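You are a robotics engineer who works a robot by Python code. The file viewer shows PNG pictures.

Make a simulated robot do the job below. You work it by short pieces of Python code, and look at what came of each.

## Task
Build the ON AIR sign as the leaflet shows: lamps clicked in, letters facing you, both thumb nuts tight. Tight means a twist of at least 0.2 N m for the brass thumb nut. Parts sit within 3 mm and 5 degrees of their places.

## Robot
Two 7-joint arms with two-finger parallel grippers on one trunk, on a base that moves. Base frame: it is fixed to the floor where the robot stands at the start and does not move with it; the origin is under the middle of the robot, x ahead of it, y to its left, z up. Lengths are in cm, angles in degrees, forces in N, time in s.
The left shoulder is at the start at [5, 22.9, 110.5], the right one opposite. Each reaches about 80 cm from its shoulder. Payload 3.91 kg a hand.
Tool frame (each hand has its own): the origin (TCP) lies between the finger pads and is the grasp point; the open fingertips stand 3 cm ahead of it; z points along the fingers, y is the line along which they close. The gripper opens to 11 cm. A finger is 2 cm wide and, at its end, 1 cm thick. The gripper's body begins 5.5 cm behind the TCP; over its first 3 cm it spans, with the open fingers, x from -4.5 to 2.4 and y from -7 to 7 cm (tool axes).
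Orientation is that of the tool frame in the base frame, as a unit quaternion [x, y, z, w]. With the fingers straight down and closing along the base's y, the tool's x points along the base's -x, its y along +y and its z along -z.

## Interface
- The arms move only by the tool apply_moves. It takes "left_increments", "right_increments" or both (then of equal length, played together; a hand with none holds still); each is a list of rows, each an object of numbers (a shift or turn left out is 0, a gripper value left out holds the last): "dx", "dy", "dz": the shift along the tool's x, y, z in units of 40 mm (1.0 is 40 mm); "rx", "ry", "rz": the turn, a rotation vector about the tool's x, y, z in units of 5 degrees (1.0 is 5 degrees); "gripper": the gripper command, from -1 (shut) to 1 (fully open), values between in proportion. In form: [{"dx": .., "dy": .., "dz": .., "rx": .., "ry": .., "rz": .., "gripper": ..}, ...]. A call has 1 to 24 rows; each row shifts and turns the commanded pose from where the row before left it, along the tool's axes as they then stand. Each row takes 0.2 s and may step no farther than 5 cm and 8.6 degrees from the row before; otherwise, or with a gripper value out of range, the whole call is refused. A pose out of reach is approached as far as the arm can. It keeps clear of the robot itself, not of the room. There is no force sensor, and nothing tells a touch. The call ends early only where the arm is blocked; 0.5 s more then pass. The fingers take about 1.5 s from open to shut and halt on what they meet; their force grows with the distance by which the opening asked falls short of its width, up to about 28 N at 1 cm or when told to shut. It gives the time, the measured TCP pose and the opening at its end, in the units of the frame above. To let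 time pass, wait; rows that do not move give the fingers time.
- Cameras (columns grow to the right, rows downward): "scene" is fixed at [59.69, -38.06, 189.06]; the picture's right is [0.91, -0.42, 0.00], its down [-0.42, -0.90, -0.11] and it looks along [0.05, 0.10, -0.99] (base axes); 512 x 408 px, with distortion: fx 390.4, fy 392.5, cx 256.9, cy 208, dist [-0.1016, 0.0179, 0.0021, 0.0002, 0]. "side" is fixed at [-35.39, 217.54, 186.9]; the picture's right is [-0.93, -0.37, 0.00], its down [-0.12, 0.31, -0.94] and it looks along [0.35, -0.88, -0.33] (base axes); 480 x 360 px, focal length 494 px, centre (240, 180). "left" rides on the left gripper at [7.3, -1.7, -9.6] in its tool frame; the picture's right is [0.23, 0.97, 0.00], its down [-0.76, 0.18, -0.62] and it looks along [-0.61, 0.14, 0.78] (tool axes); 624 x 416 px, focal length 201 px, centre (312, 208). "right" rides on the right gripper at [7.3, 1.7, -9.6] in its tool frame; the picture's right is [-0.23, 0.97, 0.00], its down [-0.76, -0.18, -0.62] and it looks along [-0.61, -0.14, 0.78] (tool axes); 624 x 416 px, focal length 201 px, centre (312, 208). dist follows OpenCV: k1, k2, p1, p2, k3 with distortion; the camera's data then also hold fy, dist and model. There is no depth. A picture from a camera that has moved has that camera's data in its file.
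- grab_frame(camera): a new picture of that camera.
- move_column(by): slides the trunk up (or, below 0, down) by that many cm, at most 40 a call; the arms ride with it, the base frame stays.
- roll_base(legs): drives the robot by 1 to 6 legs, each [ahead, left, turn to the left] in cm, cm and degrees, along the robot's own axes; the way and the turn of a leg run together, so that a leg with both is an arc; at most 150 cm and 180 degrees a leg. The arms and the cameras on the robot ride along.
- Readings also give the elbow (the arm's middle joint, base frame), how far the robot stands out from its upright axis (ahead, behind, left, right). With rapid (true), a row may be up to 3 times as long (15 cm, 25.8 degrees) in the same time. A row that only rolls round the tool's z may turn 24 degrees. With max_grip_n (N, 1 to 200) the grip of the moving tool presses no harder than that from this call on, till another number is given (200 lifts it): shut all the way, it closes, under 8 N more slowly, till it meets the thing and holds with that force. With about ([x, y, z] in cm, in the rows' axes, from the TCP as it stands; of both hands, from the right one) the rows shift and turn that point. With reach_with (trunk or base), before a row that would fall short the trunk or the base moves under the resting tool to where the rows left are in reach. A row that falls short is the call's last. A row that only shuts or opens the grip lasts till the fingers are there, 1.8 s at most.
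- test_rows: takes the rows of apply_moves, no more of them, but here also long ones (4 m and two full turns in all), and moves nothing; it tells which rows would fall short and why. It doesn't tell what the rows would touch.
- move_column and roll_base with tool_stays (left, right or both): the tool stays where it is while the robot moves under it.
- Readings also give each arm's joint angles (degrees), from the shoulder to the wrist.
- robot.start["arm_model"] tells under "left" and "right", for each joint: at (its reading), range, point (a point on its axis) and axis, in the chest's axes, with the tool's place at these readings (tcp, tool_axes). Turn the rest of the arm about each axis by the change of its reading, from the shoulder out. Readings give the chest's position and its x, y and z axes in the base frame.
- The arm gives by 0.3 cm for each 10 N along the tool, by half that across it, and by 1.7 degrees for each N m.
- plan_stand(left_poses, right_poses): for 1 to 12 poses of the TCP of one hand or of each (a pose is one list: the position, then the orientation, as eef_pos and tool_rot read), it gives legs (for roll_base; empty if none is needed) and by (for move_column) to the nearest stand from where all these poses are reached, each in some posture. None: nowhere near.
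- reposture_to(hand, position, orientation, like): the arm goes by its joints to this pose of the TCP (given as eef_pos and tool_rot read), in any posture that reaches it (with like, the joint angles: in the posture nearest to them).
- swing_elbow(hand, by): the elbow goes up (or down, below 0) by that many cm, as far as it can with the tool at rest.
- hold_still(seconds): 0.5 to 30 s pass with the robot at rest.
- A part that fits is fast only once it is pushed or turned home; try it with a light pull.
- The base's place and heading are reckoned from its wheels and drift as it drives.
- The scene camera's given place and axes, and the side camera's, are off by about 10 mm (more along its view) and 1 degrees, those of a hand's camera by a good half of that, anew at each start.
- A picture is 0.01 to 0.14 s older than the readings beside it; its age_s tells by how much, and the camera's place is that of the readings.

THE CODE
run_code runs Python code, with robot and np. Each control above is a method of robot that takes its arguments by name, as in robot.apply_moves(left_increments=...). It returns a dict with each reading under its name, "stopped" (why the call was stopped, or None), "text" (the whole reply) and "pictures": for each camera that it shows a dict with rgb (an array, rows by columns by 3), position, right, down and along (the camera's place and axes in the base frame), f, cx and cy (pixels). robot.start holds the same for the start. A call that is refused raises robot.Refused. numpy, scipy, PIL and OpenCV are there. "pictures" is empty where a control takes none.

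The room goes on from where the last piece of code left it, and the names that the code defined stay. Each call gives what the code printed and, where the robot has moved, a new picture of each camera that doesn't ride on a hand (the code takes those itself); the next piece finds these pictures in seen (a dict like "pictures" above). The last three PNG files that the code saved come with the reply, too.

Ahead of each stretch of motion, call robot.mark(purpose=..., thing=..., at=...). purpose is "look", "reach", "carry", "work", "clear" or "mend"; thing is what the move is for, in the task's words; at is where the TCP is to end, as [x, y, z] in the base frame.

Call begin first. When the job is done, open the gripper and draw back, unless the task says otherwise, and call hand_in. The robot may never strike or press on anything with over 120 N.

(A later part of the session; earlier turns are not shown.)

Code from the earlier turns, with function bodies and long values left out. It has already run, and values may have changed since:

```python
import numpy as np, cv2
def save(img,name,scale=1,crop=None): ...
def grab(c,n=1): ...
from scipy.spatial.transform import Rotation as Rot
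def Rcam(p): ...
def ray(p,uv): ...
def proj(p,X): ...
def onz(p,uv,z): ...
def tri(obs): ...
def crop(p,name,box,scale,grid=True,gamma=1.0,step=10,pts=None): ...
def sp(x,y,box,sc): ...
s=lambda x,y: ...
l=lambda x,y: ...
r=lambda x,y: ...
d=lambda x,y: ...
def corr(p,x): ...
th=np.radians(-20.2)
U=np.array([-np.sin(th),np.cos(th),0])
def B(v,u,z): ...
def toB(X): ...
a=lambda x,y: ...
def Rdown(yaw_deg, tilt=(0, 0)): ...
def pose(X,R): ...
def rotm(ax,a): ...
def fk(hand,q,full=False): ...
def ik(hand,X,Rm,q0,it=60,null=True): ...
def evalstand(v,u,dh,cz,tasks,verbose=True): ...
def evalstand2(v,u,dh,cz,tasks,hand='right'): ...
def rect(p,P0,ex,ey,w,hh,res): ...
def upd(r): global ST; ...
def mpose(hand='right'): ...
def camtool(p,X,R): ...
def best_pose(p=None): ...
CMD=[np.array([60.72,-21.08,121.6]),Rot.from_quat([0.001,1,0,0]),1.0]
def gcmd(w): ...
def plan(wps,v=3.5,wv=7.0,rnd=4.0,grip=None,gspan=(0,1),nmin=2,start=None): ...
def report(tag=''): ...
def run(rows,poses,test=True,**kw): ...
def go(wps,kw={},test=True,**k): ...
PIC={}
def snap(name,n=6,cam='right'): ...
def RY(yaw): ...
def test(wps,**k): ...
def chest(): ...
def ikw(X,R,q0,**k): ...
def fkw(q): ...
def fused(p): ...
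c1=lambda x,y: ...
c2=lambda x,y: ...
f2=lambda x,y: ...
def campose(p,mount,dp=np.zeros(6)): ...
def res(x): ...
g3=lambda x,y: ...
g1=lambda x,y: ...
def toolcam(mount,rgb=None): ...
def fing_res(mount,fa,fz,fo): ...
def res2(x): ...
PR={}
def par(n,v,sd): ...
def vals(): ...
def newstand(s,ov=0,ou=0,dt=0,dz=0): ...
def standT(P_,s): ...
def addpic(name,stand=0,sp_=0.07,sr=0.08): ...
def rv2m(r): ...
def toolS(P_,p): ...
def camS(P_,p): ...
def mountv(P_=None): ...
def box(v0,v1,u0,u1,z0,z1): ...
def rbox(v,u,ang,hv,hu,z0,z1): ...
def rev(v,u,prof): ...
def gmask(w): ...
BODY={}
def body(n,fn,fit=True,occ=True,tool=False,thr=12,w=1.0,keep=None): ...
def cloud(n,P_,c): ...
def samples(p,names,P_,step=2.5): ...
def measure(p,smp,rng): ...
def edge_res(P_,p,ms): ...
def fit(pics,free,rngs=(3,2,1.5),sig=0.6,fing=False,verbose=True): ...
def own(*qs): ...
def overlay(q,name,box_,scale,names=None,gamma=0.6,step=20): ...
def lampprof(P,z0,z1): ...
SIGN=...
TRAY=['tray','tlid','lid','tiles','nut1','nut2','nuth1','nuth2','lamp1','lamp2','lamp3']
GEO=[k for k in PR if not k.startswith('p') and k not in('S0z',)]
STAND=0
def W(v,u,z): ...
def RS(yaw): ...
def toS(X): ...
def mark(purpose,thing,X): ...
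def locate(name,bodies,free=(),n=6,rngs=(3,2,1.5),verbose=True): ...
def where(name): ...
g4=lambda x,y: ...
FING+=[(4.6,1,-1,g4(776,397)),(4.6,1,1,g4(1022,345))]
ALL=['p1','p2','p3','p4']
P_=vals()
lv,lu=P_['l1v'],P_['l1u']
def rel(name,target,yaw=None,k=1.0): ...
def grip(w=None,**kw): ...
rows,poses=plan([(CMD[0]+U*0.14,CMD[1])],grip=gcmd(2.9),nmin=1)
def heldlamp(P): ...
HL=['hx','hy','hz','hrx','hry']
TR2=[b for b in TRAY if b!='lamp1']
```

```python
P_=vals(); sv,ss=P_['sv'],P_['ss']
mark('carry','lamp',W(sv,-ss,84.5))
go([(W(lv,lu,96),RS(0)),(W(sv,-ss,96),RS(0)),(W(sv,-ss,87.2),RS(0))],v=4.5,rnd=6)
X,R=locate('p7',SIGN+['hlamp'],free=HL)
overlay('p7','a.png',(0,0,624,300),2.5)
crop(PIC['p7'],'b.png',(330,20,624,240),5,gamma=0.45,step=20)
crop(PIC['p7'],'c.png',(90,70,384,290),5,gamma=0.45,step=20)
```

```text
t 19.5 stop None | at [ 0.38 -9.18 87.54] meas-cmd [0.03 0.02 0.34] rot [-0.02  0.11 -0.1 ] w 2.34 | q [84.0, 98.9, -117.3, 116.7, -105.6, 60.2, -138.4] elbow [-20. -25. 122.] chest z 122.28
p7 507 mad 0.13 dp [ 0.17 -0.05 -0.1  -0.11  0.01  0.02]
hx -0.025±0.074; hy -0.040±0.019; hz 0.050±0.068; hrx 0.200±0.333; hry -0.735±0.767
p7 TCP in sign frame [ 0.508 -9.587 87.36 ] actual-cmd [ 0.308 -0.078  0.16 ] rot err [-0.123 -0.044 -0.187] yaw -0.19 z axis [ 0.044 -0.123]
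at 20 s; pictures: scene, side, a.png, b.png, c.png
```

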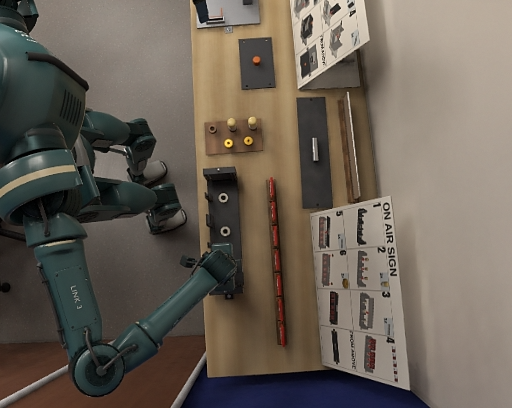

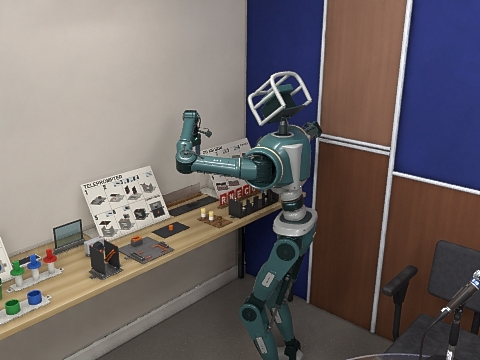

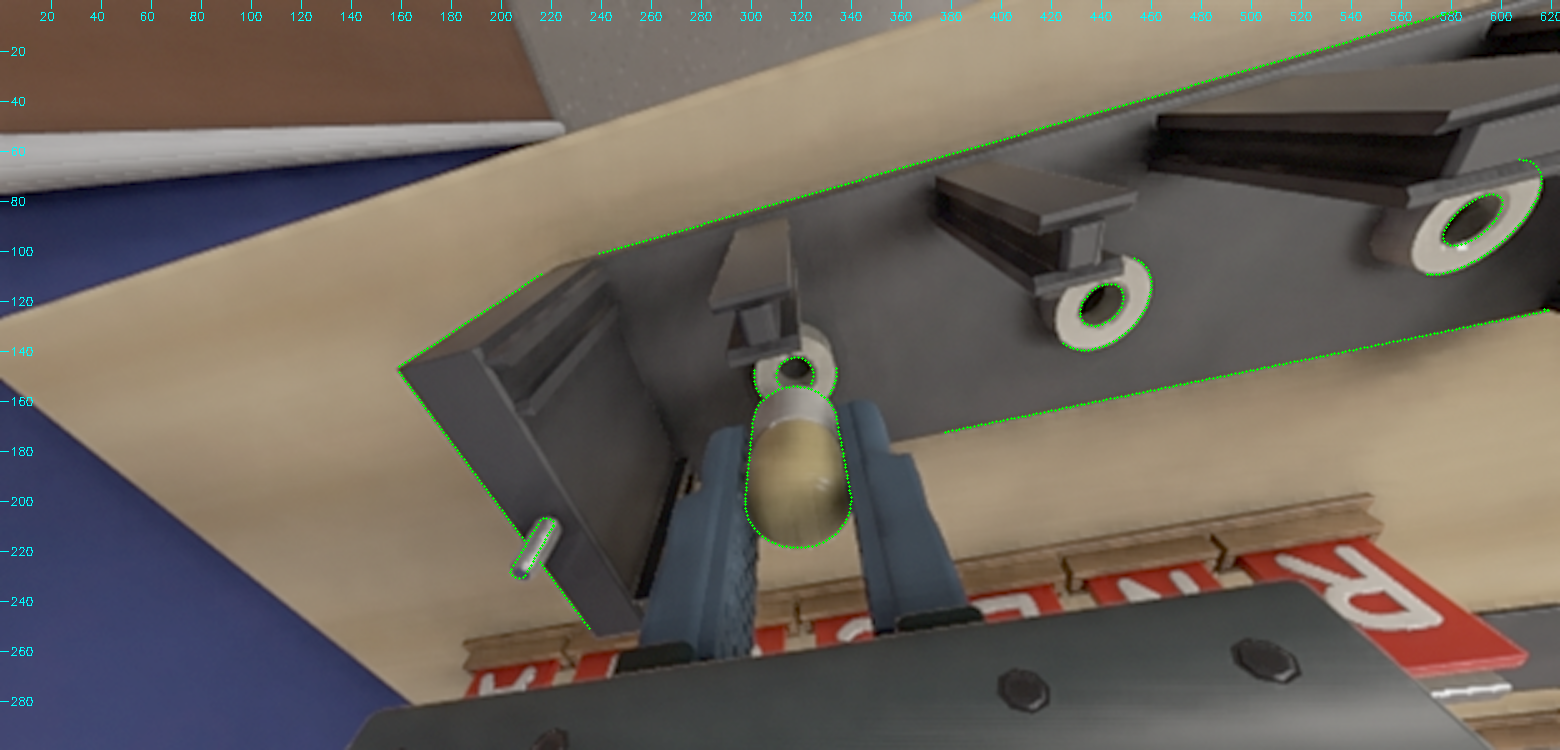

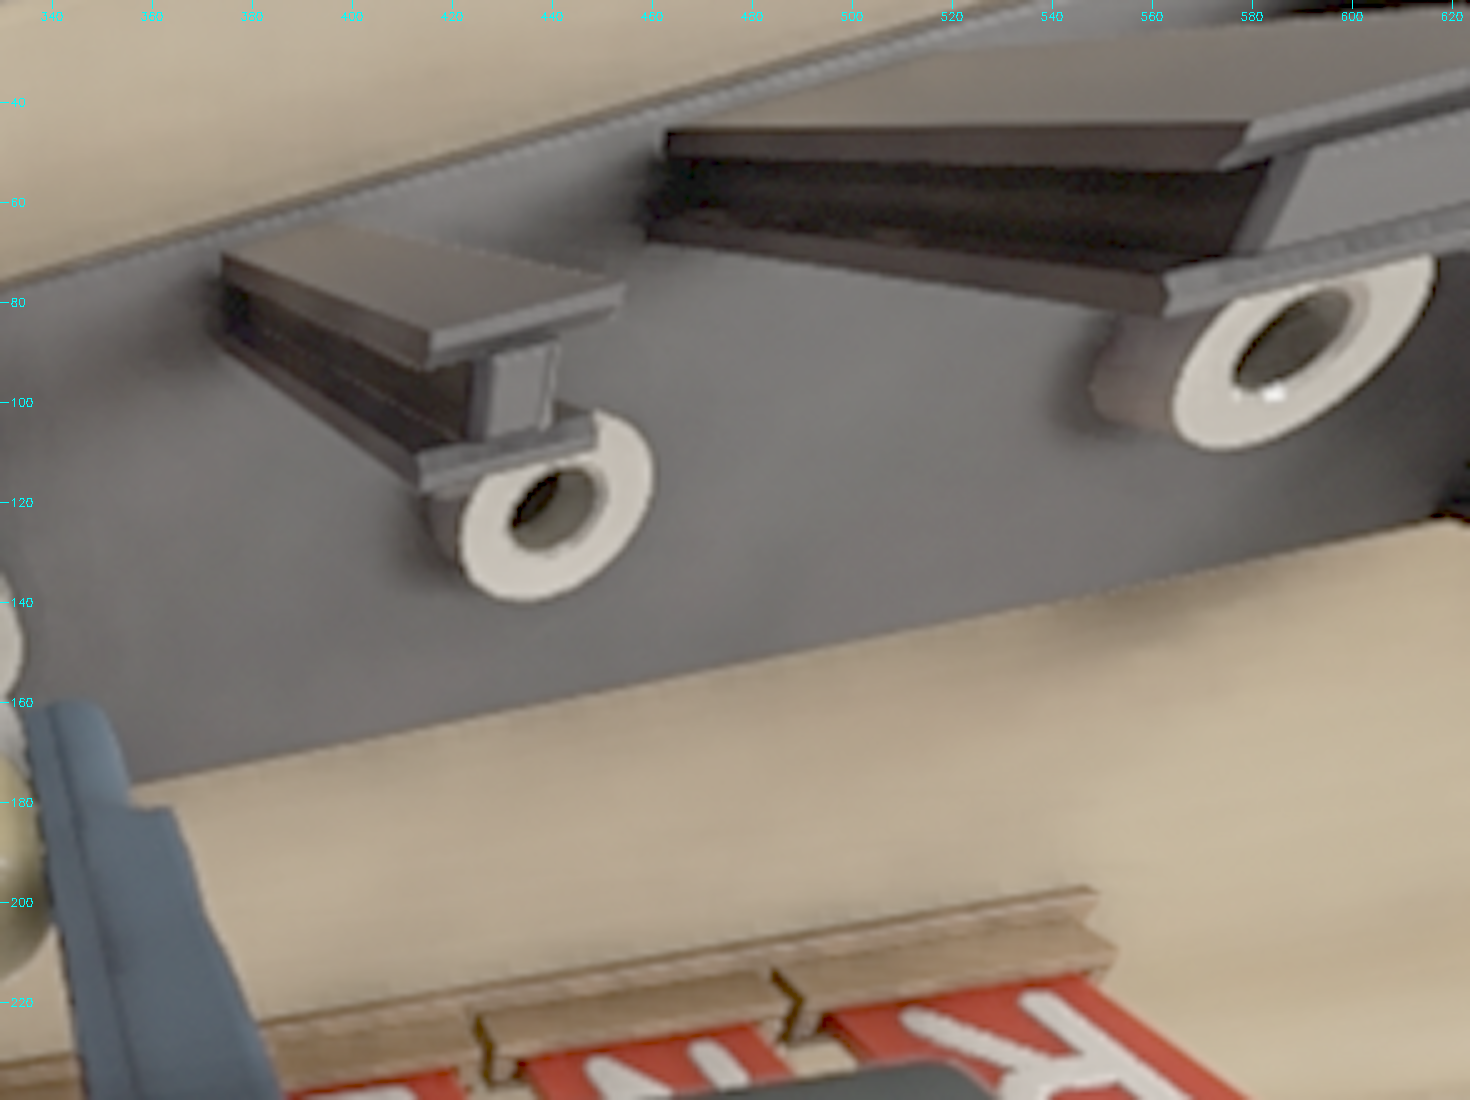

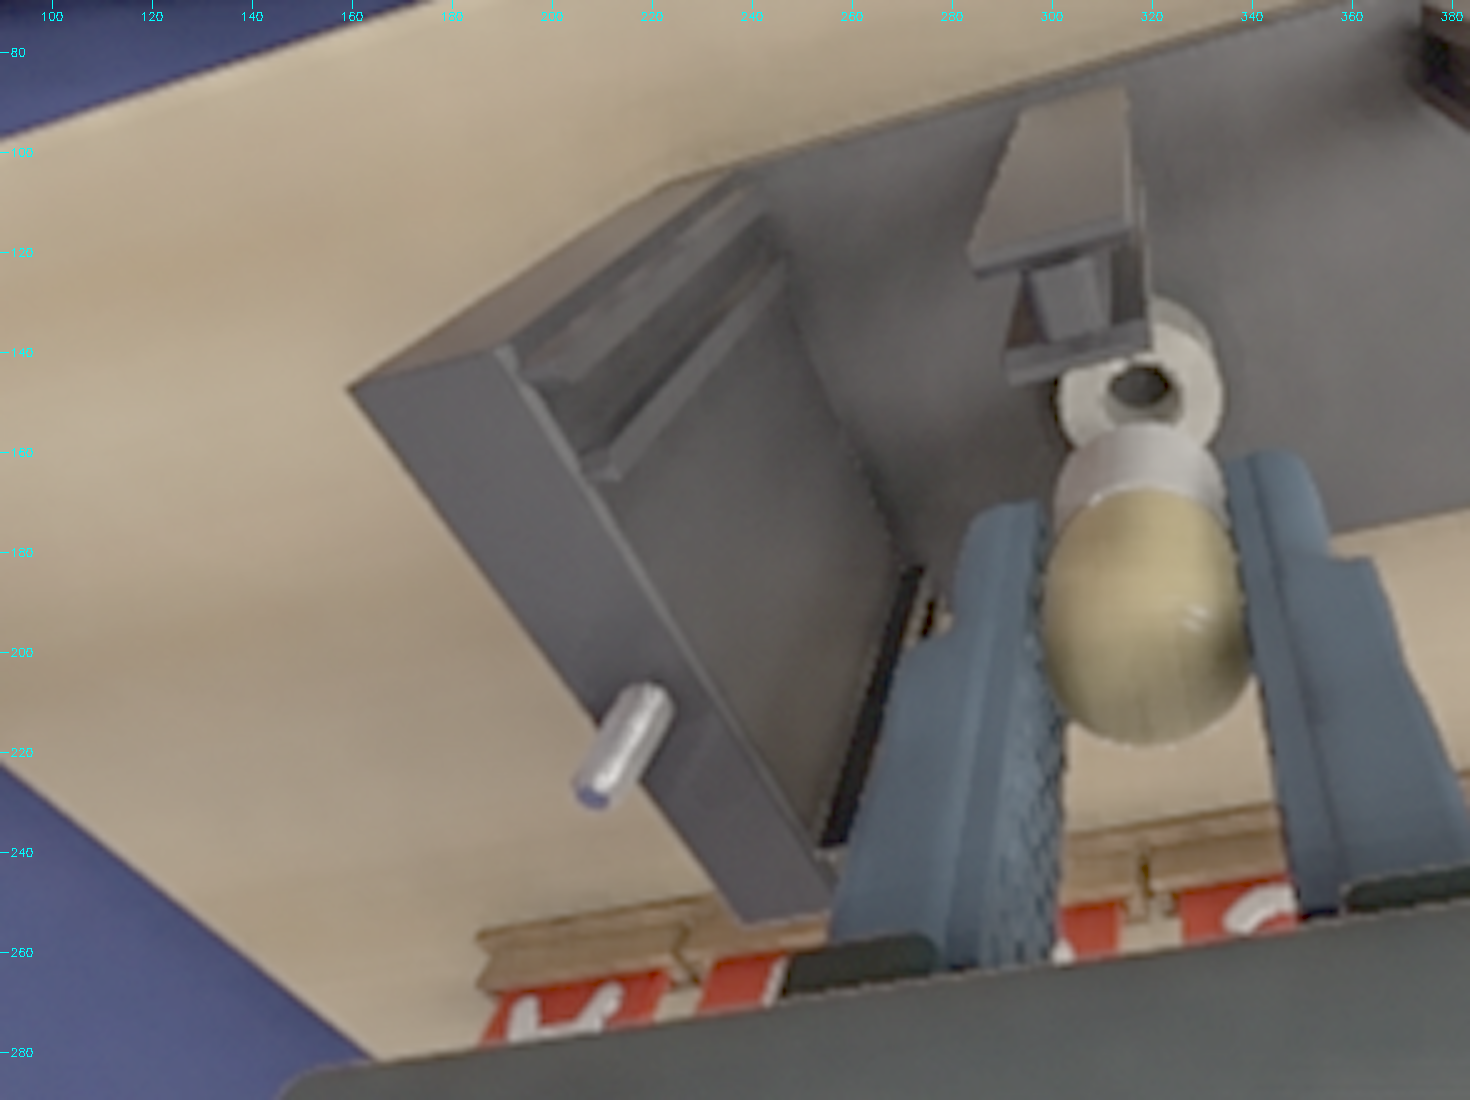

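```python
BODY['post3']['fn']=lambda P:box(-3.9,-2.5,-10.2,-8.5,78,85.9)
BODY['post2']['fn']=lambda P:box(-3.9,-2.5,-4.7,-3.0,78,85.9)
BODY['post1']['fn']=lambda P:box(-3.9,-2.5,0.8,4.7,78,85.9)
BODY['post0']['fn']=lambda P:box(-3.9,-2.5,8.5,10.2,78,85.9)
PR['rt']=[0.27,0.27,0.03]
for n in ('studL','studR'): BODY[n]['w']=0.3
SETS={q:SIGN+TRAY for q in ('p1','p2','p3','p4','p5')}; SETS['p7']=SIGN+['hlamp']
for i in range(3): PR[f'p7_{i}'][2]=0.15
fit(SETS,GEO+HL+own(*SETS),fing=True,rngs=(2,1.5))
X,R=where('p7')
def pin(name,d=1.5):
    P_=vals(); X,R=toolS(P_,PIC[name]); L=P_['zl1']-P_['zl0']
    t=rv2m(np.radians([P_['hrx'],P_['hry'],0]))@np.array([0,0,L+d])+[P_['hx'],P_['hy'],P_['hz']]
    return X+R@t
print('pin',pin('p7'),'collar',pin('p7',0),'socket',PR['sv'][0],-PR['ss'][0])
overlay('p7','a.png',(260,110,380,240),9)
```

```text
p1 609 mad 0.11 dp [-0.03 -0.08 -0.06  0.01  0.01  0.03]
p2 736 mad 0.09 dp [ 0.02  0.04  0.04 -0.01  0.04 -0.08]
p3 718 mad 0.08 dp [-0.04  0.01 -0.    0.03 -0.03 -0.02]
p4 625 mad 0.08 dp [-0.03  0.02 -0.04  0.01 -0.01  0.02]
p5 461 mad 0.07 dp [ 0.05  0.03  0.03 -0.   -0.04  0.03]
p7 494 mad 0.09 dp [ 0.13 -0.06 -0.09 -0.03  0.03  0.01]
m0 -0.385±0.041; m1 -0.466±0.023; m2 0.702±0.070; m3 -0.232±0.055; m4 -0.418±0.084; m5 0.067±0.089; fa 0.940±0.013; fz 3.018±0.046; fo 0.035±0.025; S0v 0.042±0.071; S0u 0.285±0.050; S0t 0.429±0.114; zt 77.710±0.070; zb 78.905±0.072; zw 86.566±0.068; hw 4.387±0.008; Lo 16.797±0.028; Li 15.111±0.033; sv 0.197±0.010; ss 9.506±0.019; rs 1.348±0.009; ri 0.615±0.011; zs 80.315±0.071; tv -0.088±0.021; tu 15.915±0.039; rt 0.215±0.014; zst 88.310±0.079; trv 4.056±0.020; tru 28.037±0.043; tra -0.096±0.057; trhv 8.558±0.021; trhu 5.017±0.013; trz 78.008±0.076; rn 1.273±0.014; zn 79.681±0.084; zn0 79.593±0.080; rh 0.271±0.029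; n1v 2.518±0.024; n1u 25.585±0.043; n2v 8.353±0.035; n2u 25.906±0.043; rl 1.234±0.005; zl0 79.477±0.074; zl1 83.740±0.101; rc 0.383±0.117; l1v -1.993±0.016; l1u 30.465±0.047; l2v 4.010±0.022; l2u 30.467±0.047; l3v 9.995±0.036; l3u 30.475±0.049; qv 12.509±0.033; qu 51.071±0.083; qa -0.052±0.067; qhv 5.173±0.021; qhu 8.386±0.028; qz 78.131±0.076; dv 27.542±0.058; du 21.825±0.046; da -1.814±0.098; dhv 4.379±0.042; dhu 16.798±0.047; dz 78.066±0.103; hx -0.021±0.086; hy -0.041±0.023; hz 0.089±0.116; hrx 0.177±0.338; hry -0.841±0.819
p7 TCP in sign frame [ 0.514 -9.595 87.372] actual-cmd [ 0.277 -0.107  0.172] rot err [-0.059  0.003 -0.203] yaw -0.14 z axis [-0.003 -0.059]
pin [ 0.619 -9.66  81.52 ] collar [ 0.597 -9.654 83.02 ] socket 0.19686525617783968 -9.506316902347962
at 20 s; pictures: a.png
```

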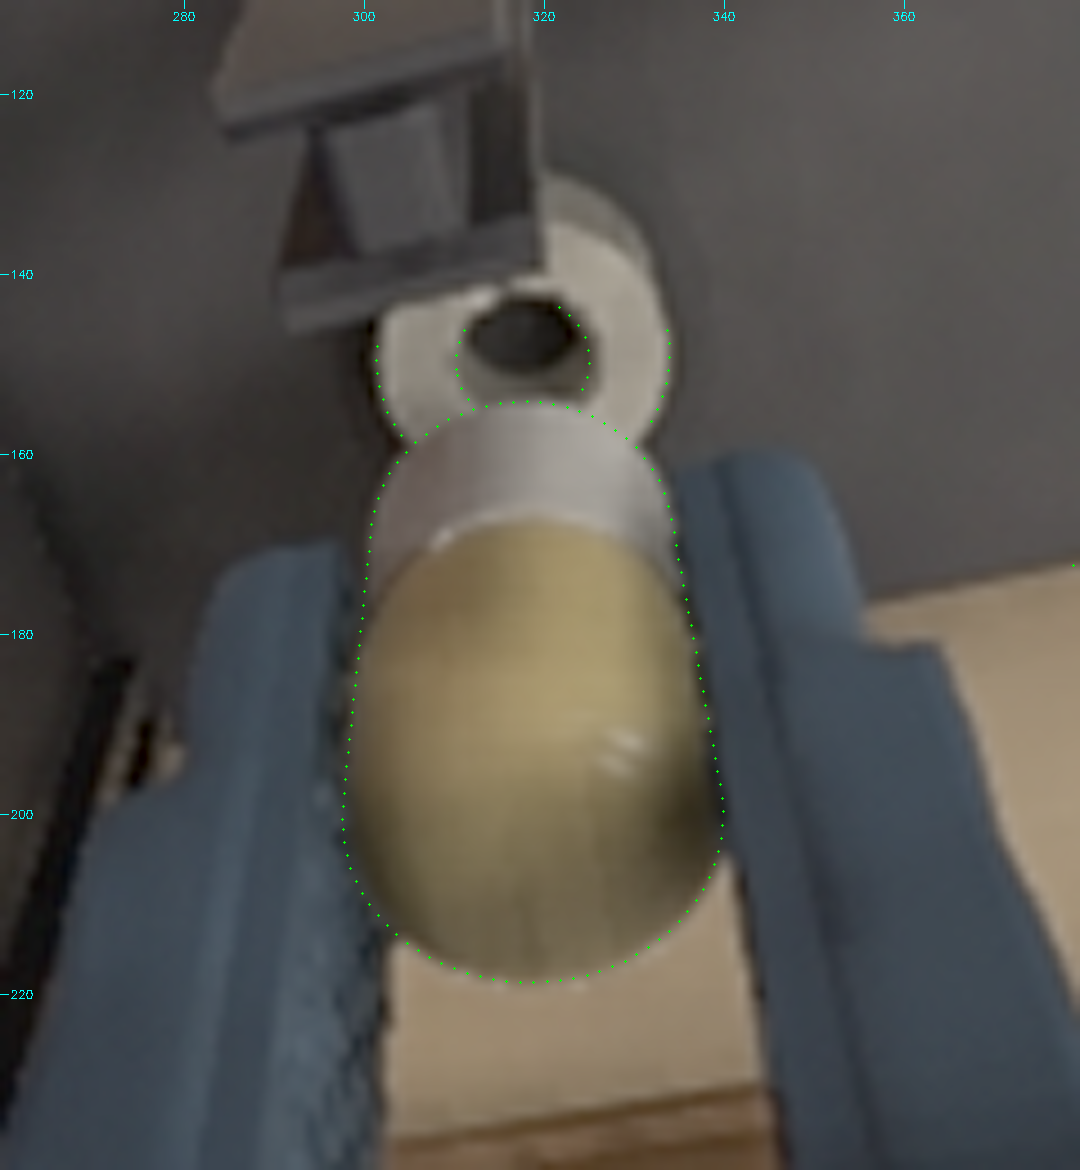

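```python
def shift(dv=0,du=0,dz=0,R=None):
    o,A=standT(vals(),STAND); return (CMD[0]+A@np.array([dv,du,dz],float),CMD[1] if R is None else R)
PR['hry'][2]=0.7; PR['hz']=[0,-0.05,0.08]
go([shift(-0.38,0.14,-0.7)],v=1,nmin=2)
X,R=locate('p8',SIGN+['hlamp'],free=HL)
print('pin',pin('p8'),'collar',pin('p8',0),'socket',PR['sv'][0],-PR['ss'][0])
overlay('p8','a.png',(260,110,380,240),7)
```

```text
t 20.6 stop None | at [ 0.   -9.03 86.59] meas-cmd [0.03 0.03 0.09] rot [ 0.09  0.13 -0.1 ] w 2.34 | q [83.0, 98.3, -118.4, 116.8, -106.8, 58.4, -137.2] elbow [-20. -25. 122.] chest z 122.28
p8 458 mad 0.07 dp [ 0.1  -0.01 -0.11 -0.07  0.01 -0.01]
hx 0.025±0.049; hy -0.027±0.018; hz 0.017±0.050; hrx 0.487±0.401; hry -0.310±0.650
p8 TCP in sign frame [ 0.041 -9.418 86.504] actual-cmd [ 0.184 -0.07   0.004] rot err [-0.044  0.014 -0.148] yaw -0.09 z axis [-0.014 -0.044]
pin [ 0.046 -9.498 80.725] collar [ 0.038 -9.484 82.225] socket 0.19686525617783968 -9.506316902347962
at 21 s; pictures: scene, side, a.png
```

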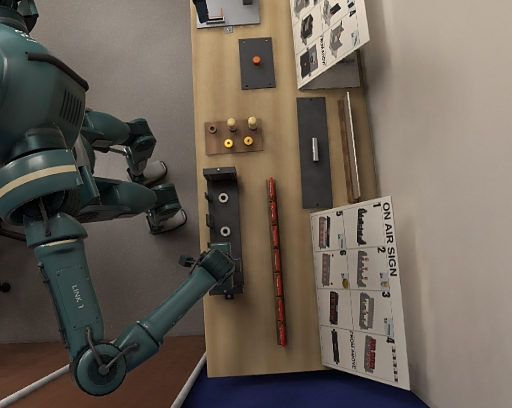

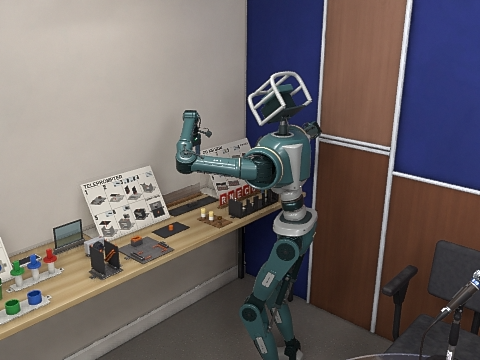

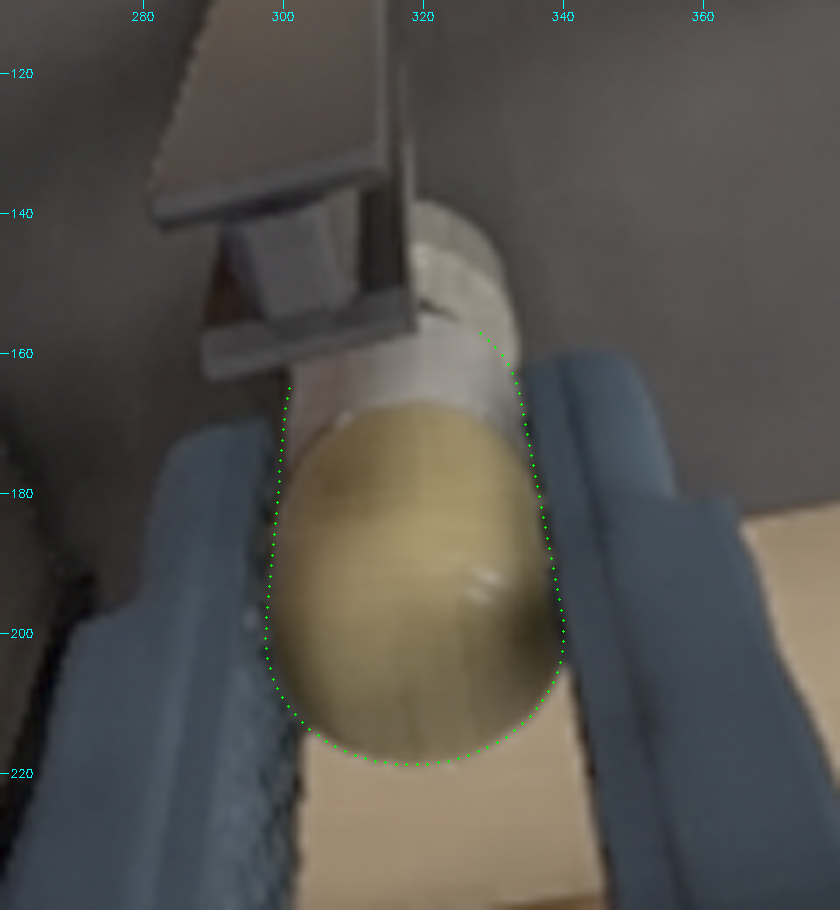

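```python
go([shift(0.12,0,-0.2),shift(0.12,0,-1.9)],v=0.7,rnd=0.1)
X,R=locate('p9',SIGN+['hlamp'],free=HL)
print('pin',pin('p9'),'collar',pin('p9',0),'socket',PR['sv'][0],-PR['ss'][0],PR['zs'][0])
overlay('p9','a.png',(260,110,380,240),7)
```

```text
t 22.0 stop None | at [ 0.14 -9.1  84.73] meas-cmd [ 0.05 -0.03  0.13] rot [ 0.  -0.  -0.1] w 2.34 | q [81.1, 95.7, -120.2, 114.4, -107.7, 54.5, -135.9] elbow [-18. -25. 122.] chest z 122.29
p9 415 mad 0.06 dp [ 0.12 -0.05 -0.08 -0.02  0.03 -0.04]
hx 0.016±0.061; hy -0.038±0.021; hz 0.019±0.062; hrx 0.392±0.477; hry -0.222±0.633
p9 TCP in sign frame [ 0.18  -9.408 84.667] actual-cmd [ 0.203 -0.06   0.067] rot err [-0.072 -0.051 -0.161] yaw -0.10 z axis [ 0.051 -0.072]
pin [ 0.19  -9.492 78.886] collar [ 0.183 -9.48  80.386] socket 0.19686525617783968 -9.506316902347962 80.31469568553145
at 22 s; pictures: scene, side, a.png
```

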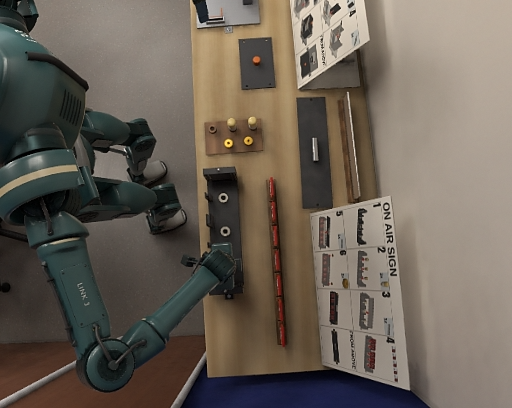

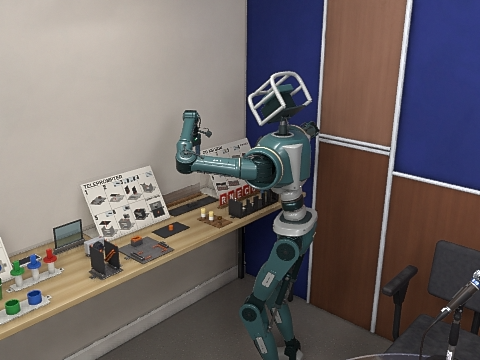

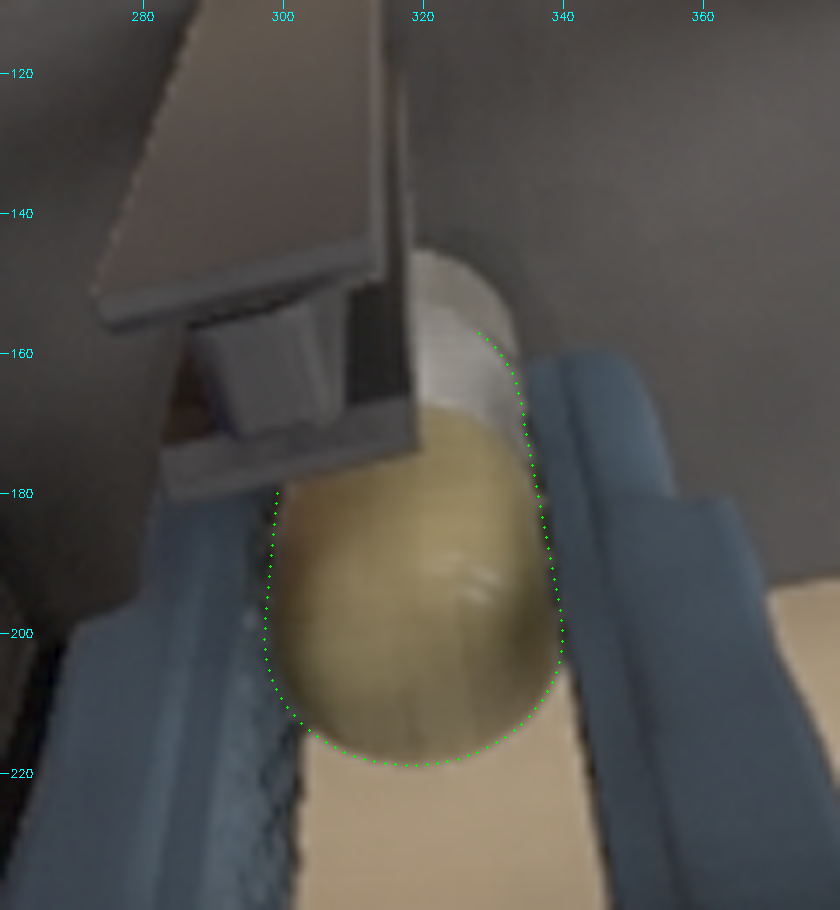

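```python
mark('work','lamp',W(sv,-ss,84.4))
PR['hz'][2]=0.3; PR['hx'][1]=0.015; PR['hx'][2]=0.03
go([shift(0,0,-0.8)],v=0.35)
X,R=locate('p10',SIGN+['hlamp'],free=HL)
print('collar',pin('p10',0))
overlay('p10','a.png',(260,110,380,240),7)
```

```text
t 23.0 stop None | at [ 0.19 -9.14 84.79] meas-cmd [ 0.1  -0.08  0.99] rot [-0.07 -0.25 -0.33] w 2.34 | q [80.7, 95.4, -120.2, 114.0, -107.7, 54.0, -135.9] elbow [-18. -24. 121.] chest z 122.39
p10 414 mad 0.06 dp [ 0.11 -0.03 -0.1  -0.03  0.03  0.02]
hx 0.010±0.027; hy -0.058±0.017; hz 0.026±0.033; hrx 0.007±0.422; hry -0.249±0.581
p10 TCP in sign frame [ 0.202 -9.459 84.572] actual-cmd [ 0.225 -0.111  0.772] rot err [-0.076 -0.191 -0.248] yaw -0.19 z axis [ 0.191 -0.077]
collar [ 0.225 -9.523 80.283]
at 23 s; pictures: scene, side, a.png
```

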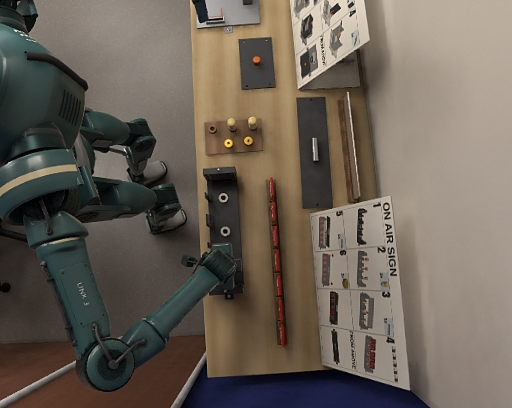

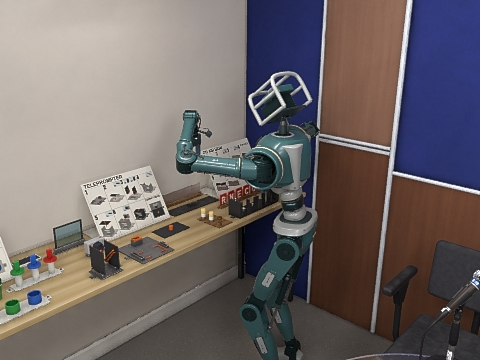

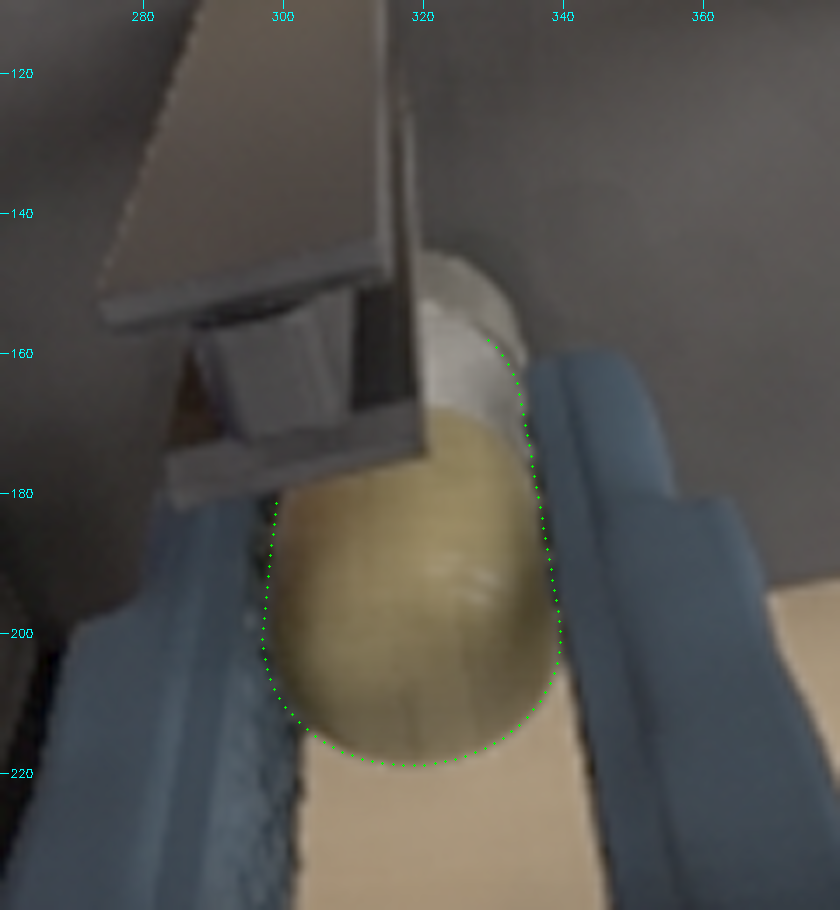

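```python
rows,poses=plan([shift(0,0,0.7)],v=0.7,nmin=1)
r2,p2_=plan([shift(0,0,1.35)],v=0.3,start=poses[-1])
for row in rows+r2: row['gripper']=-1.0
run(rows+[dict(gripper=-1.0)]+r2,poses+[poses[-1]]+p2_,max_grip_n=3)
for n,v_,sd in [('k1v',0.2,.1),('k1u',9.5,.1),('k2v',0.2,.1),('k2u',0,.1),('k3v',0.2,.1),('k3u',-9.5,.1),('k1z',80.3,.4),('k2z',80.3,.4),('k3z',80.3,.4)]: par(n,v_,sd)
for i in (1,2,3): body(f'klamp{i}',lambda P,i=i:rev(P[f'k{i}v'],P[f'k{i}u'],lampprof(P,P[f'k{i}z'],P[f'k{i}z']+P['zl1']-P['zl0'])),thr=8); BODY[f'klamp{i}']['nomask']=True
snap('p11'); addpic('p11'); fit({'p11':SIGN},own('p11')); where('p11')
PR['k3v'][2]=0.02
fit({'p11':SIGN+['klamp3']},own('p11')+['k3v','k3u','k3z'],rngs=(5,3,1.5))
overlay('p11','a.png',(260,110,380,240),7)
```

```text
t 25.3 stop None | at [ 0.2  -8.99 85.  ] meas-cmd [ 0.11  0.07 -0.15] rot [-0.04  0.23 -0.1 ] w 2.47 | q [80.7, 96.0, -119.2, 114.7, -107.2, 55.3, -136.5] elbow [-19. -25. 122.] chest z 122.47
p11 385 mad 0.06 dp [ 0.08 -0.12 -0.04 -0.06  0.04  0.03]

p11 TCP in sign frame [ 0.197 -9.45  84.973] actual-cmd [ 0.22  -0.102 -0.177] rot err [-0.082  0.212 -0.047] yaw 0.01 z axis [-0.212 -0.082]
p11 426 mad 0.06 dp [ 0.08 -0.12 -0.04 -0.06  0.04  0.03]
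k3v 0.197±0.019; k3u -9.475±0.015; k3z 80.289±0.028
at 25 s; pictures: scene, side, a.png
```

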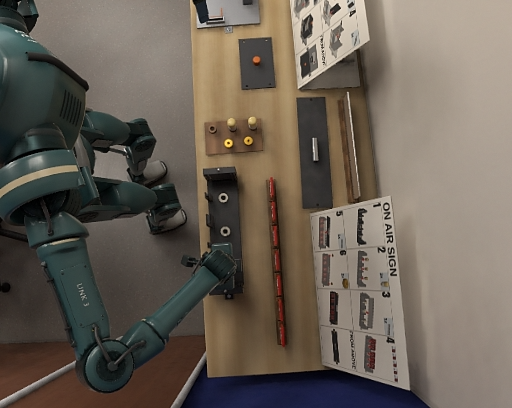

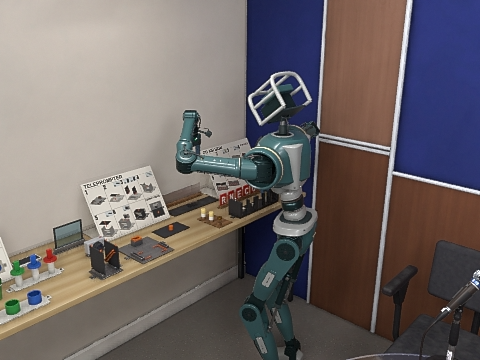

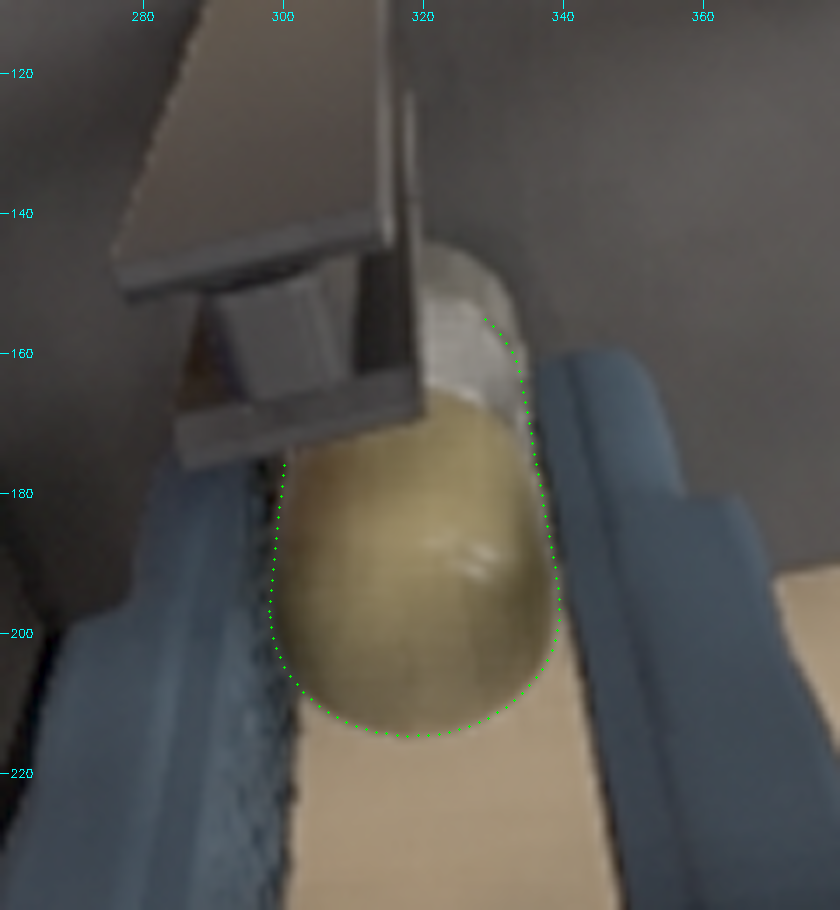

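```python
P_=vals(); lv,lu=P_['l2v'],P_['l2u']
mark('clear','lamp',W(sv,-ss,90))
def leave_to(wps,w,w_end=None,v=4.5,rnd=5,kw={}):
    """open to w, then follow the waypoints"""
    g_=gcmd(w); CMD[2]=g_
    rows,poses=plan(wps,v=v,rnd=rnd,grip=gcmd(w_end or w),gspan=(0.25,0.8))
    return [dict(gripper=g_)]+rows,[(CMD[0],CMD[1])]+poses
def run_split(rows,poses,k,m2,**kw):
    return run(rows,poses,**kw)
run([dict(gripper=gcmd(4.2))],[(CMD[0],CMD[1])],test=False,max_grip_n=200)
mark('reach','lamp',W(lv,lu,83.7))
go([(W(sv,-ss,94.5),RS(0)),(W(lv,lu,94.5),RS(0)),(W(lv-0.07,lu,83.8),RS(0))],v=4.5,rnd=5,grip=gcmd(4.2))
TR3=[b for b in TRAY if b not in('lamp1',)]
X,R=locate('p12',SIGN+TR3,free=['l2v','l2u'])
overlay('p12','a.png',(200,100,440,290),4)
```

```text
t 26.5 stop None | at [ 0.11 -9.11 85.16] meas-cmd [ 0.02 -0.04  0.01] rot [-0.04  0.23 -0.1 ] w 4.16 | q [80.8, 96.4, -119.0, 114.8, -107.2, 55.5, -136.7] elbow [-19. -25. 122.] chest z 122.47
 t 29.9 stop None | at [ 3.6  30.7  83.85] meas-cmd [-0.15 -0.08  0.05] rot [-0.04  0.23 -0.04] w 4.16 | q [75.6, 26.8, -106.7, 92.6, -104.8, 68.1, -89.7] elbow [  2.   3. 115.] chest z 122.37
p12 610 mad 0.13 dp [ 0.07  0.08 -0.04 -0.03 -0.03  0.06]
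l2v 4.014±0.010; l2u 30.450±0.008
p12 TCP in sign frame [ 3.992 30.361 83.846] actual-cmd [ 0.052 -0.105  0.046] rot err [-0.044  0.148 -0.003] yaw -0.00 z axis [-0.148 -0.044]
at 30 s; pictures: scene, side, a.png
```

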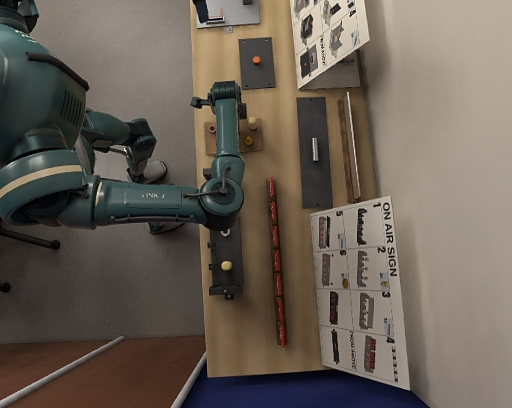

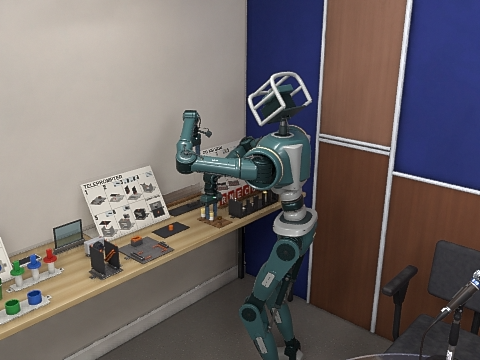

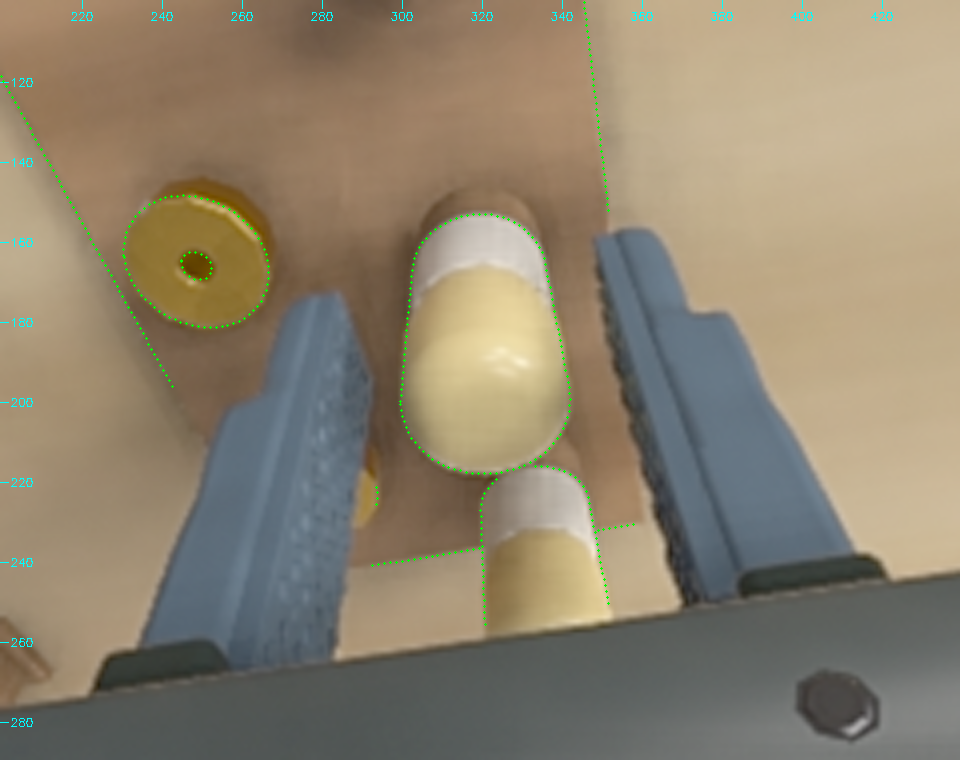

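```python
def close_with(dv=0,du=0,dz=0,w=None,R=None,**kw):
    rows,poses=plan([shift(dv,du,dz,R)],grip=None if w is None else gcmd(w),nmin=1)
    return run(rows+[dict(gripper=-1.0)],poses+[poses[-1]],test=False,**kw)
close_with(0.02,0.07,-0.1,w=3.0)
for k,m_,s_ in [('hx',0,0.05),('hz',0.0,0.08),('hry',0,0.7)]: PR[k]=[m_,m_,s_]
TR4=[b for b in TRAY if b not in('lamp1','lamp2')]
X,R=locate('p13',SIGN+TR4+['hlamp'],free=HL)
if 2.1<ST['right_width']<2.6:
    mark('carry','lamp',W(sv,0,84.6))
    go([(W(lv,lu,96),RS(0)),(W(sv-0.15,0.08,96),RS(0)),(W(sv-0.15,0.08,86.7),RS(0))],v=4.5,rnd=5)
    X,R=locate('p14',SIGN+['klamp3','hlamp'],free=HL)
    print('pin',pin('p14'),'collar',pin('p14',0),'socket',PR['sv'][0],0)
    overlay('p14','a.png',(0,0,624,300),2.5)
```

```text
t 31.1 stop None | at [ 3.76 30.86 83.64] meas-cmd [-0.02  0.01 -0.06] rot [-0.04  0.23 -0.04] w 2.37 | q [75.4, 26.6, -106.6, 92.2, -104.8, 68.0, -89.9] elbow [  2.   3. 115.] chest z 122.37
p13 588 mad 0.15 dp [ 0.    0.01  0.03  0.   -0.04  0.07]
hx -0.018±0.034; hy -0.037±0.016; hz -0.072±0.035; hrx -0.819±0.335; hry -0.300±0.392
p13 TCP in sign frame [ 4.048 30.411 83.719] actual-cmd [ 0.088 -0.125  0.019] rot err [-0.048  0.152  0.013] yaw 0.01 z axis [-0.152 -0.048]
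 t 34.2 stop None | at [ 0.19  0.32 86.54] meas-cmd [ 0.1  -0.05 -0.16] rot [ 0.07  0.25 -0.04] w 2.37 | q [76.2, 84.3, -112.2, 121.8, -112.0, 61.0, -116.7] elbow [-13. -22. 121.] chest z 122.59
p14 545 mad 0.10 dp [ 0.09 -0.06 -0.02 -0.09  0.04  0.06]
hx -0.031±0.035; hy -0.080±0.017; hz 0.041±0.036; hrx -0.911±0.380; hry -0.586±0.414
p14 TCP in sign frame [ 0.247 -0.059 86.464] actual-cmd [ 0.197 -0.139 -0.236] rot err [-0.066  0.161  0.022] yaw 0.02 z axis [-0.161 -0.066]
pin [ 0.321 -0.054 80.661] collar [ 0.31  -0.077 82.161] socket 0.19686525617783968 0
at 34 s; pictures: scene, side, a.png
```

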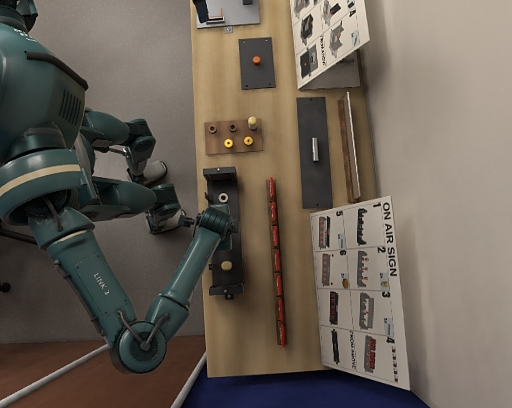

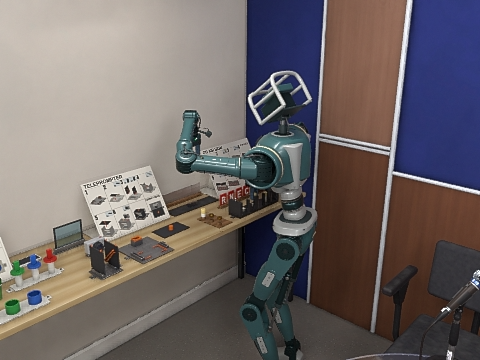

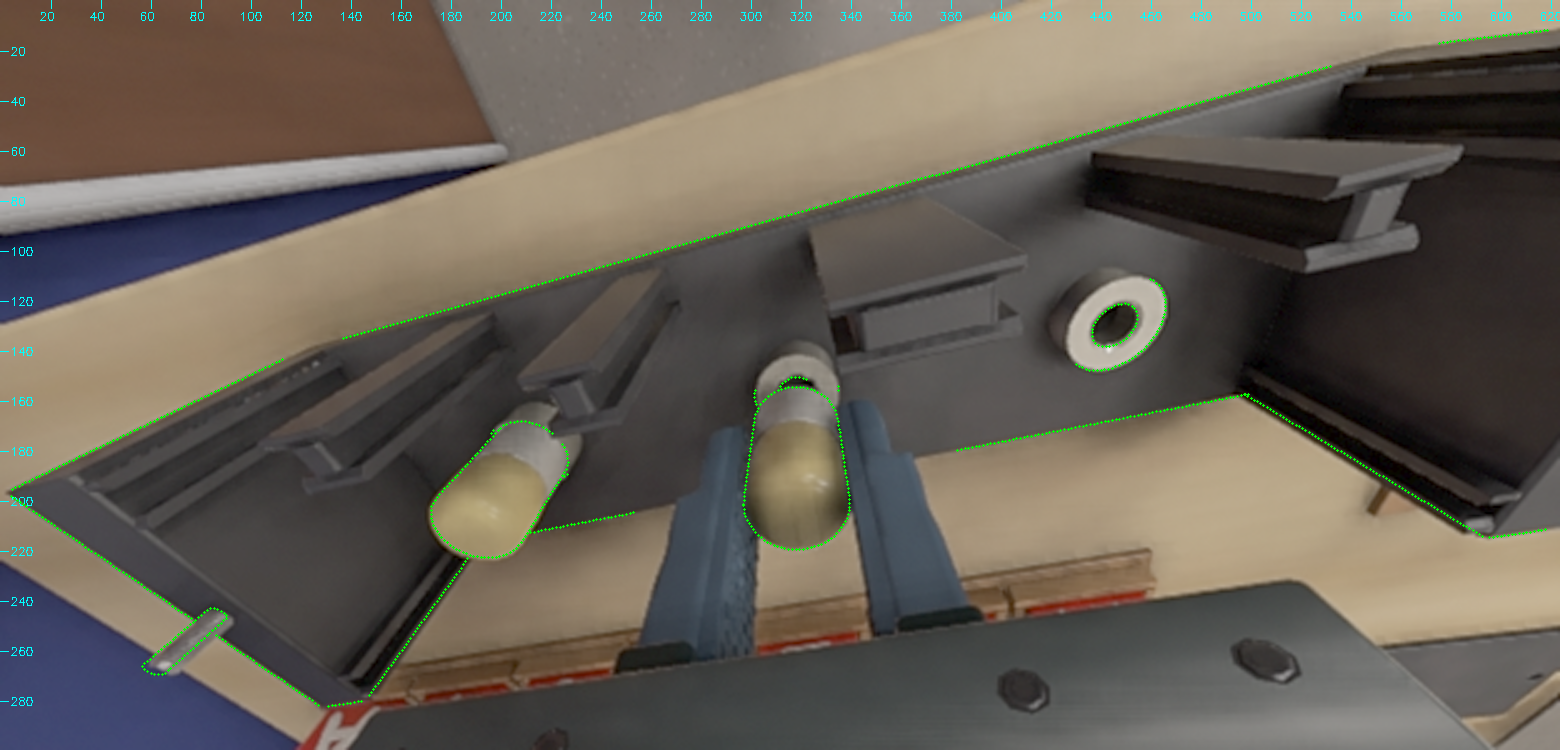

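```python
def seat_lamp(tag,i,others,uu):
    last=list(PIC)[-1]; pn_=pin(last); col=pin(last,0)
    dv,du=PR['sv'][0]-pn_[0],uu-pn_[1]; dz=PR['zs'][0]+0.1-col[2]
    go([shift(dv*0.9,du*0.9,-0.15),shift(dv*0.9,du*0.9,dz)],v=0.7,rnd=0.1)
    locate(tag+'a',SIGN+others+['hlamp'],free=HL); c_=pin(tag+'a',0); print('collar',c_)
    if c_[2]>PR['zs'][0]+0.35: print('NOT IN'); return False
    mark('work','lamp',W(sv,uu,84.5))
    X,_=toolS(vals(),PIC[tag+'a']); cz=toS(CMD[0])[2]; seat=X[2]-(c_[2]-PR['zs'][0])
    go([shift(0,0,seat-0.8-cz)],v=0.35)
    locate(tag+'b',SIGN+others+['hlamp'],free=HL); print('collar',pin(tag+'b',0))
    rows,poses=plan([shift(0,0,0.7)],v=0.7,nmin=1)
    r2,p2_=plan([shift(0,0,1.4)],v=0.3,start=poses[-1])
    for row in rows+r2: row['gripper']=-1.0
    run(rows+[dict(gripper=-1.0)]+r2,poses+[poses[-1]]+p2_,max_grip_n=3)
    q=tag+'c'; snap(q); addpic(q); fit({q:SIGN+others},own(q),verbose=False); where(q)
    PR[f'k{i}v'][2]=0.02
    fit({q:SIGN+others+[f'klamp{i}']},own(q)+[f'k{i}v',f'k{i}u',f'k{i}z'],rngs=(5,3,1.5))
    overlay(q,'a.png',(260,110,380,240),6)
    return True
seat_lamp('p15',2,['klamp3'],0)
```

```text
t 35.5 stop None | at [ 0.02  0.45 84.9 ] meas-cmd [ 0.04  0.03 -0.05] rot [ 0.04 -0.23  0.07] w 2.36 | q [74.1, 82.8, -113.1, 120.5, -114.3, 58.4, -115.1] elbow [-12. -22. 120.] chest z 122.58
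p15a 517 mad 0.08 dp [ 0.06 -0.05 -0.05 -0.05  0.04  0.02]
hx 0.009±0.036; hy -0.048±0.017; hz -0.017±0.037; hrx -0.262±0.553; hry 0.582±0.502
p15a TCP in sign frame [ 0.085  0.004 84.904] actual-cmd [ 0.146 -0.125 -0.049] rot err [-0.068 -0.163  0.001] yaw 0.00 z axis [ 0.163 -0.068]
collar [ 0.044 -0.029 80.658]
 t 36.8 stop None | at [ 0.04  0.32 84.63] meas-cmd [ 0.06 -0.1   0.87] rot [-0.28 -0.4  -0.04] w 2.36 | q [73.5, 82.0, -113.1, 119.7, -114.6, 58.0, -114.8] elbow [-12. -21. 120.] chest z 122.64
p15b 504 mad 0.10 dp [ 0.11  0.03 -0.05 -0.03 -0.14  0.  ]
hx 0.005±0.036; hy -0.044±0.018; hz -0.026±0.038; hrx 0.266±0.531; hry 0.484±0.460
p15b TCP in sign frame [ 0.126  0.124 84.55 ] actual-cmd [ 0.187 -0.005  0.789] rot err [-0.279 -0.484  0.04 ] yaw 0.04 z axis [ 0.484 -0.279]
collar [ 0.12   0.039 80.314]
 t 38.9 stop None | at [-0.15  0.31 85.09] meas-cmd [-0.12 -0.1  -0.07] rot [-0.11 -0.02  0.07] w 2.44 | q [73.8, 82.8, -112.6, 120.6, -114.1, 58.7, -115.3] elbow [-12. -22. 121.] chest z 122.65
p15c TCP in sign frame [ 0.034  0.088 84.987] actual-cmd [ 0.095 -0.041 -0.174] rot err [-0.167 -0.115  0.06 ] yaw 0.06 z axis [ 0.115 -0.167]
p15c 537 mad 0.11 dp [ 0.12  0.01 -0.06 -0.12 -0.05 -0.  ]
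k2v 0.203±0.019; k2u 0.043±0.016; k2z 80.815±0.026
at 39 s; pictures: scene, side, a.png
```

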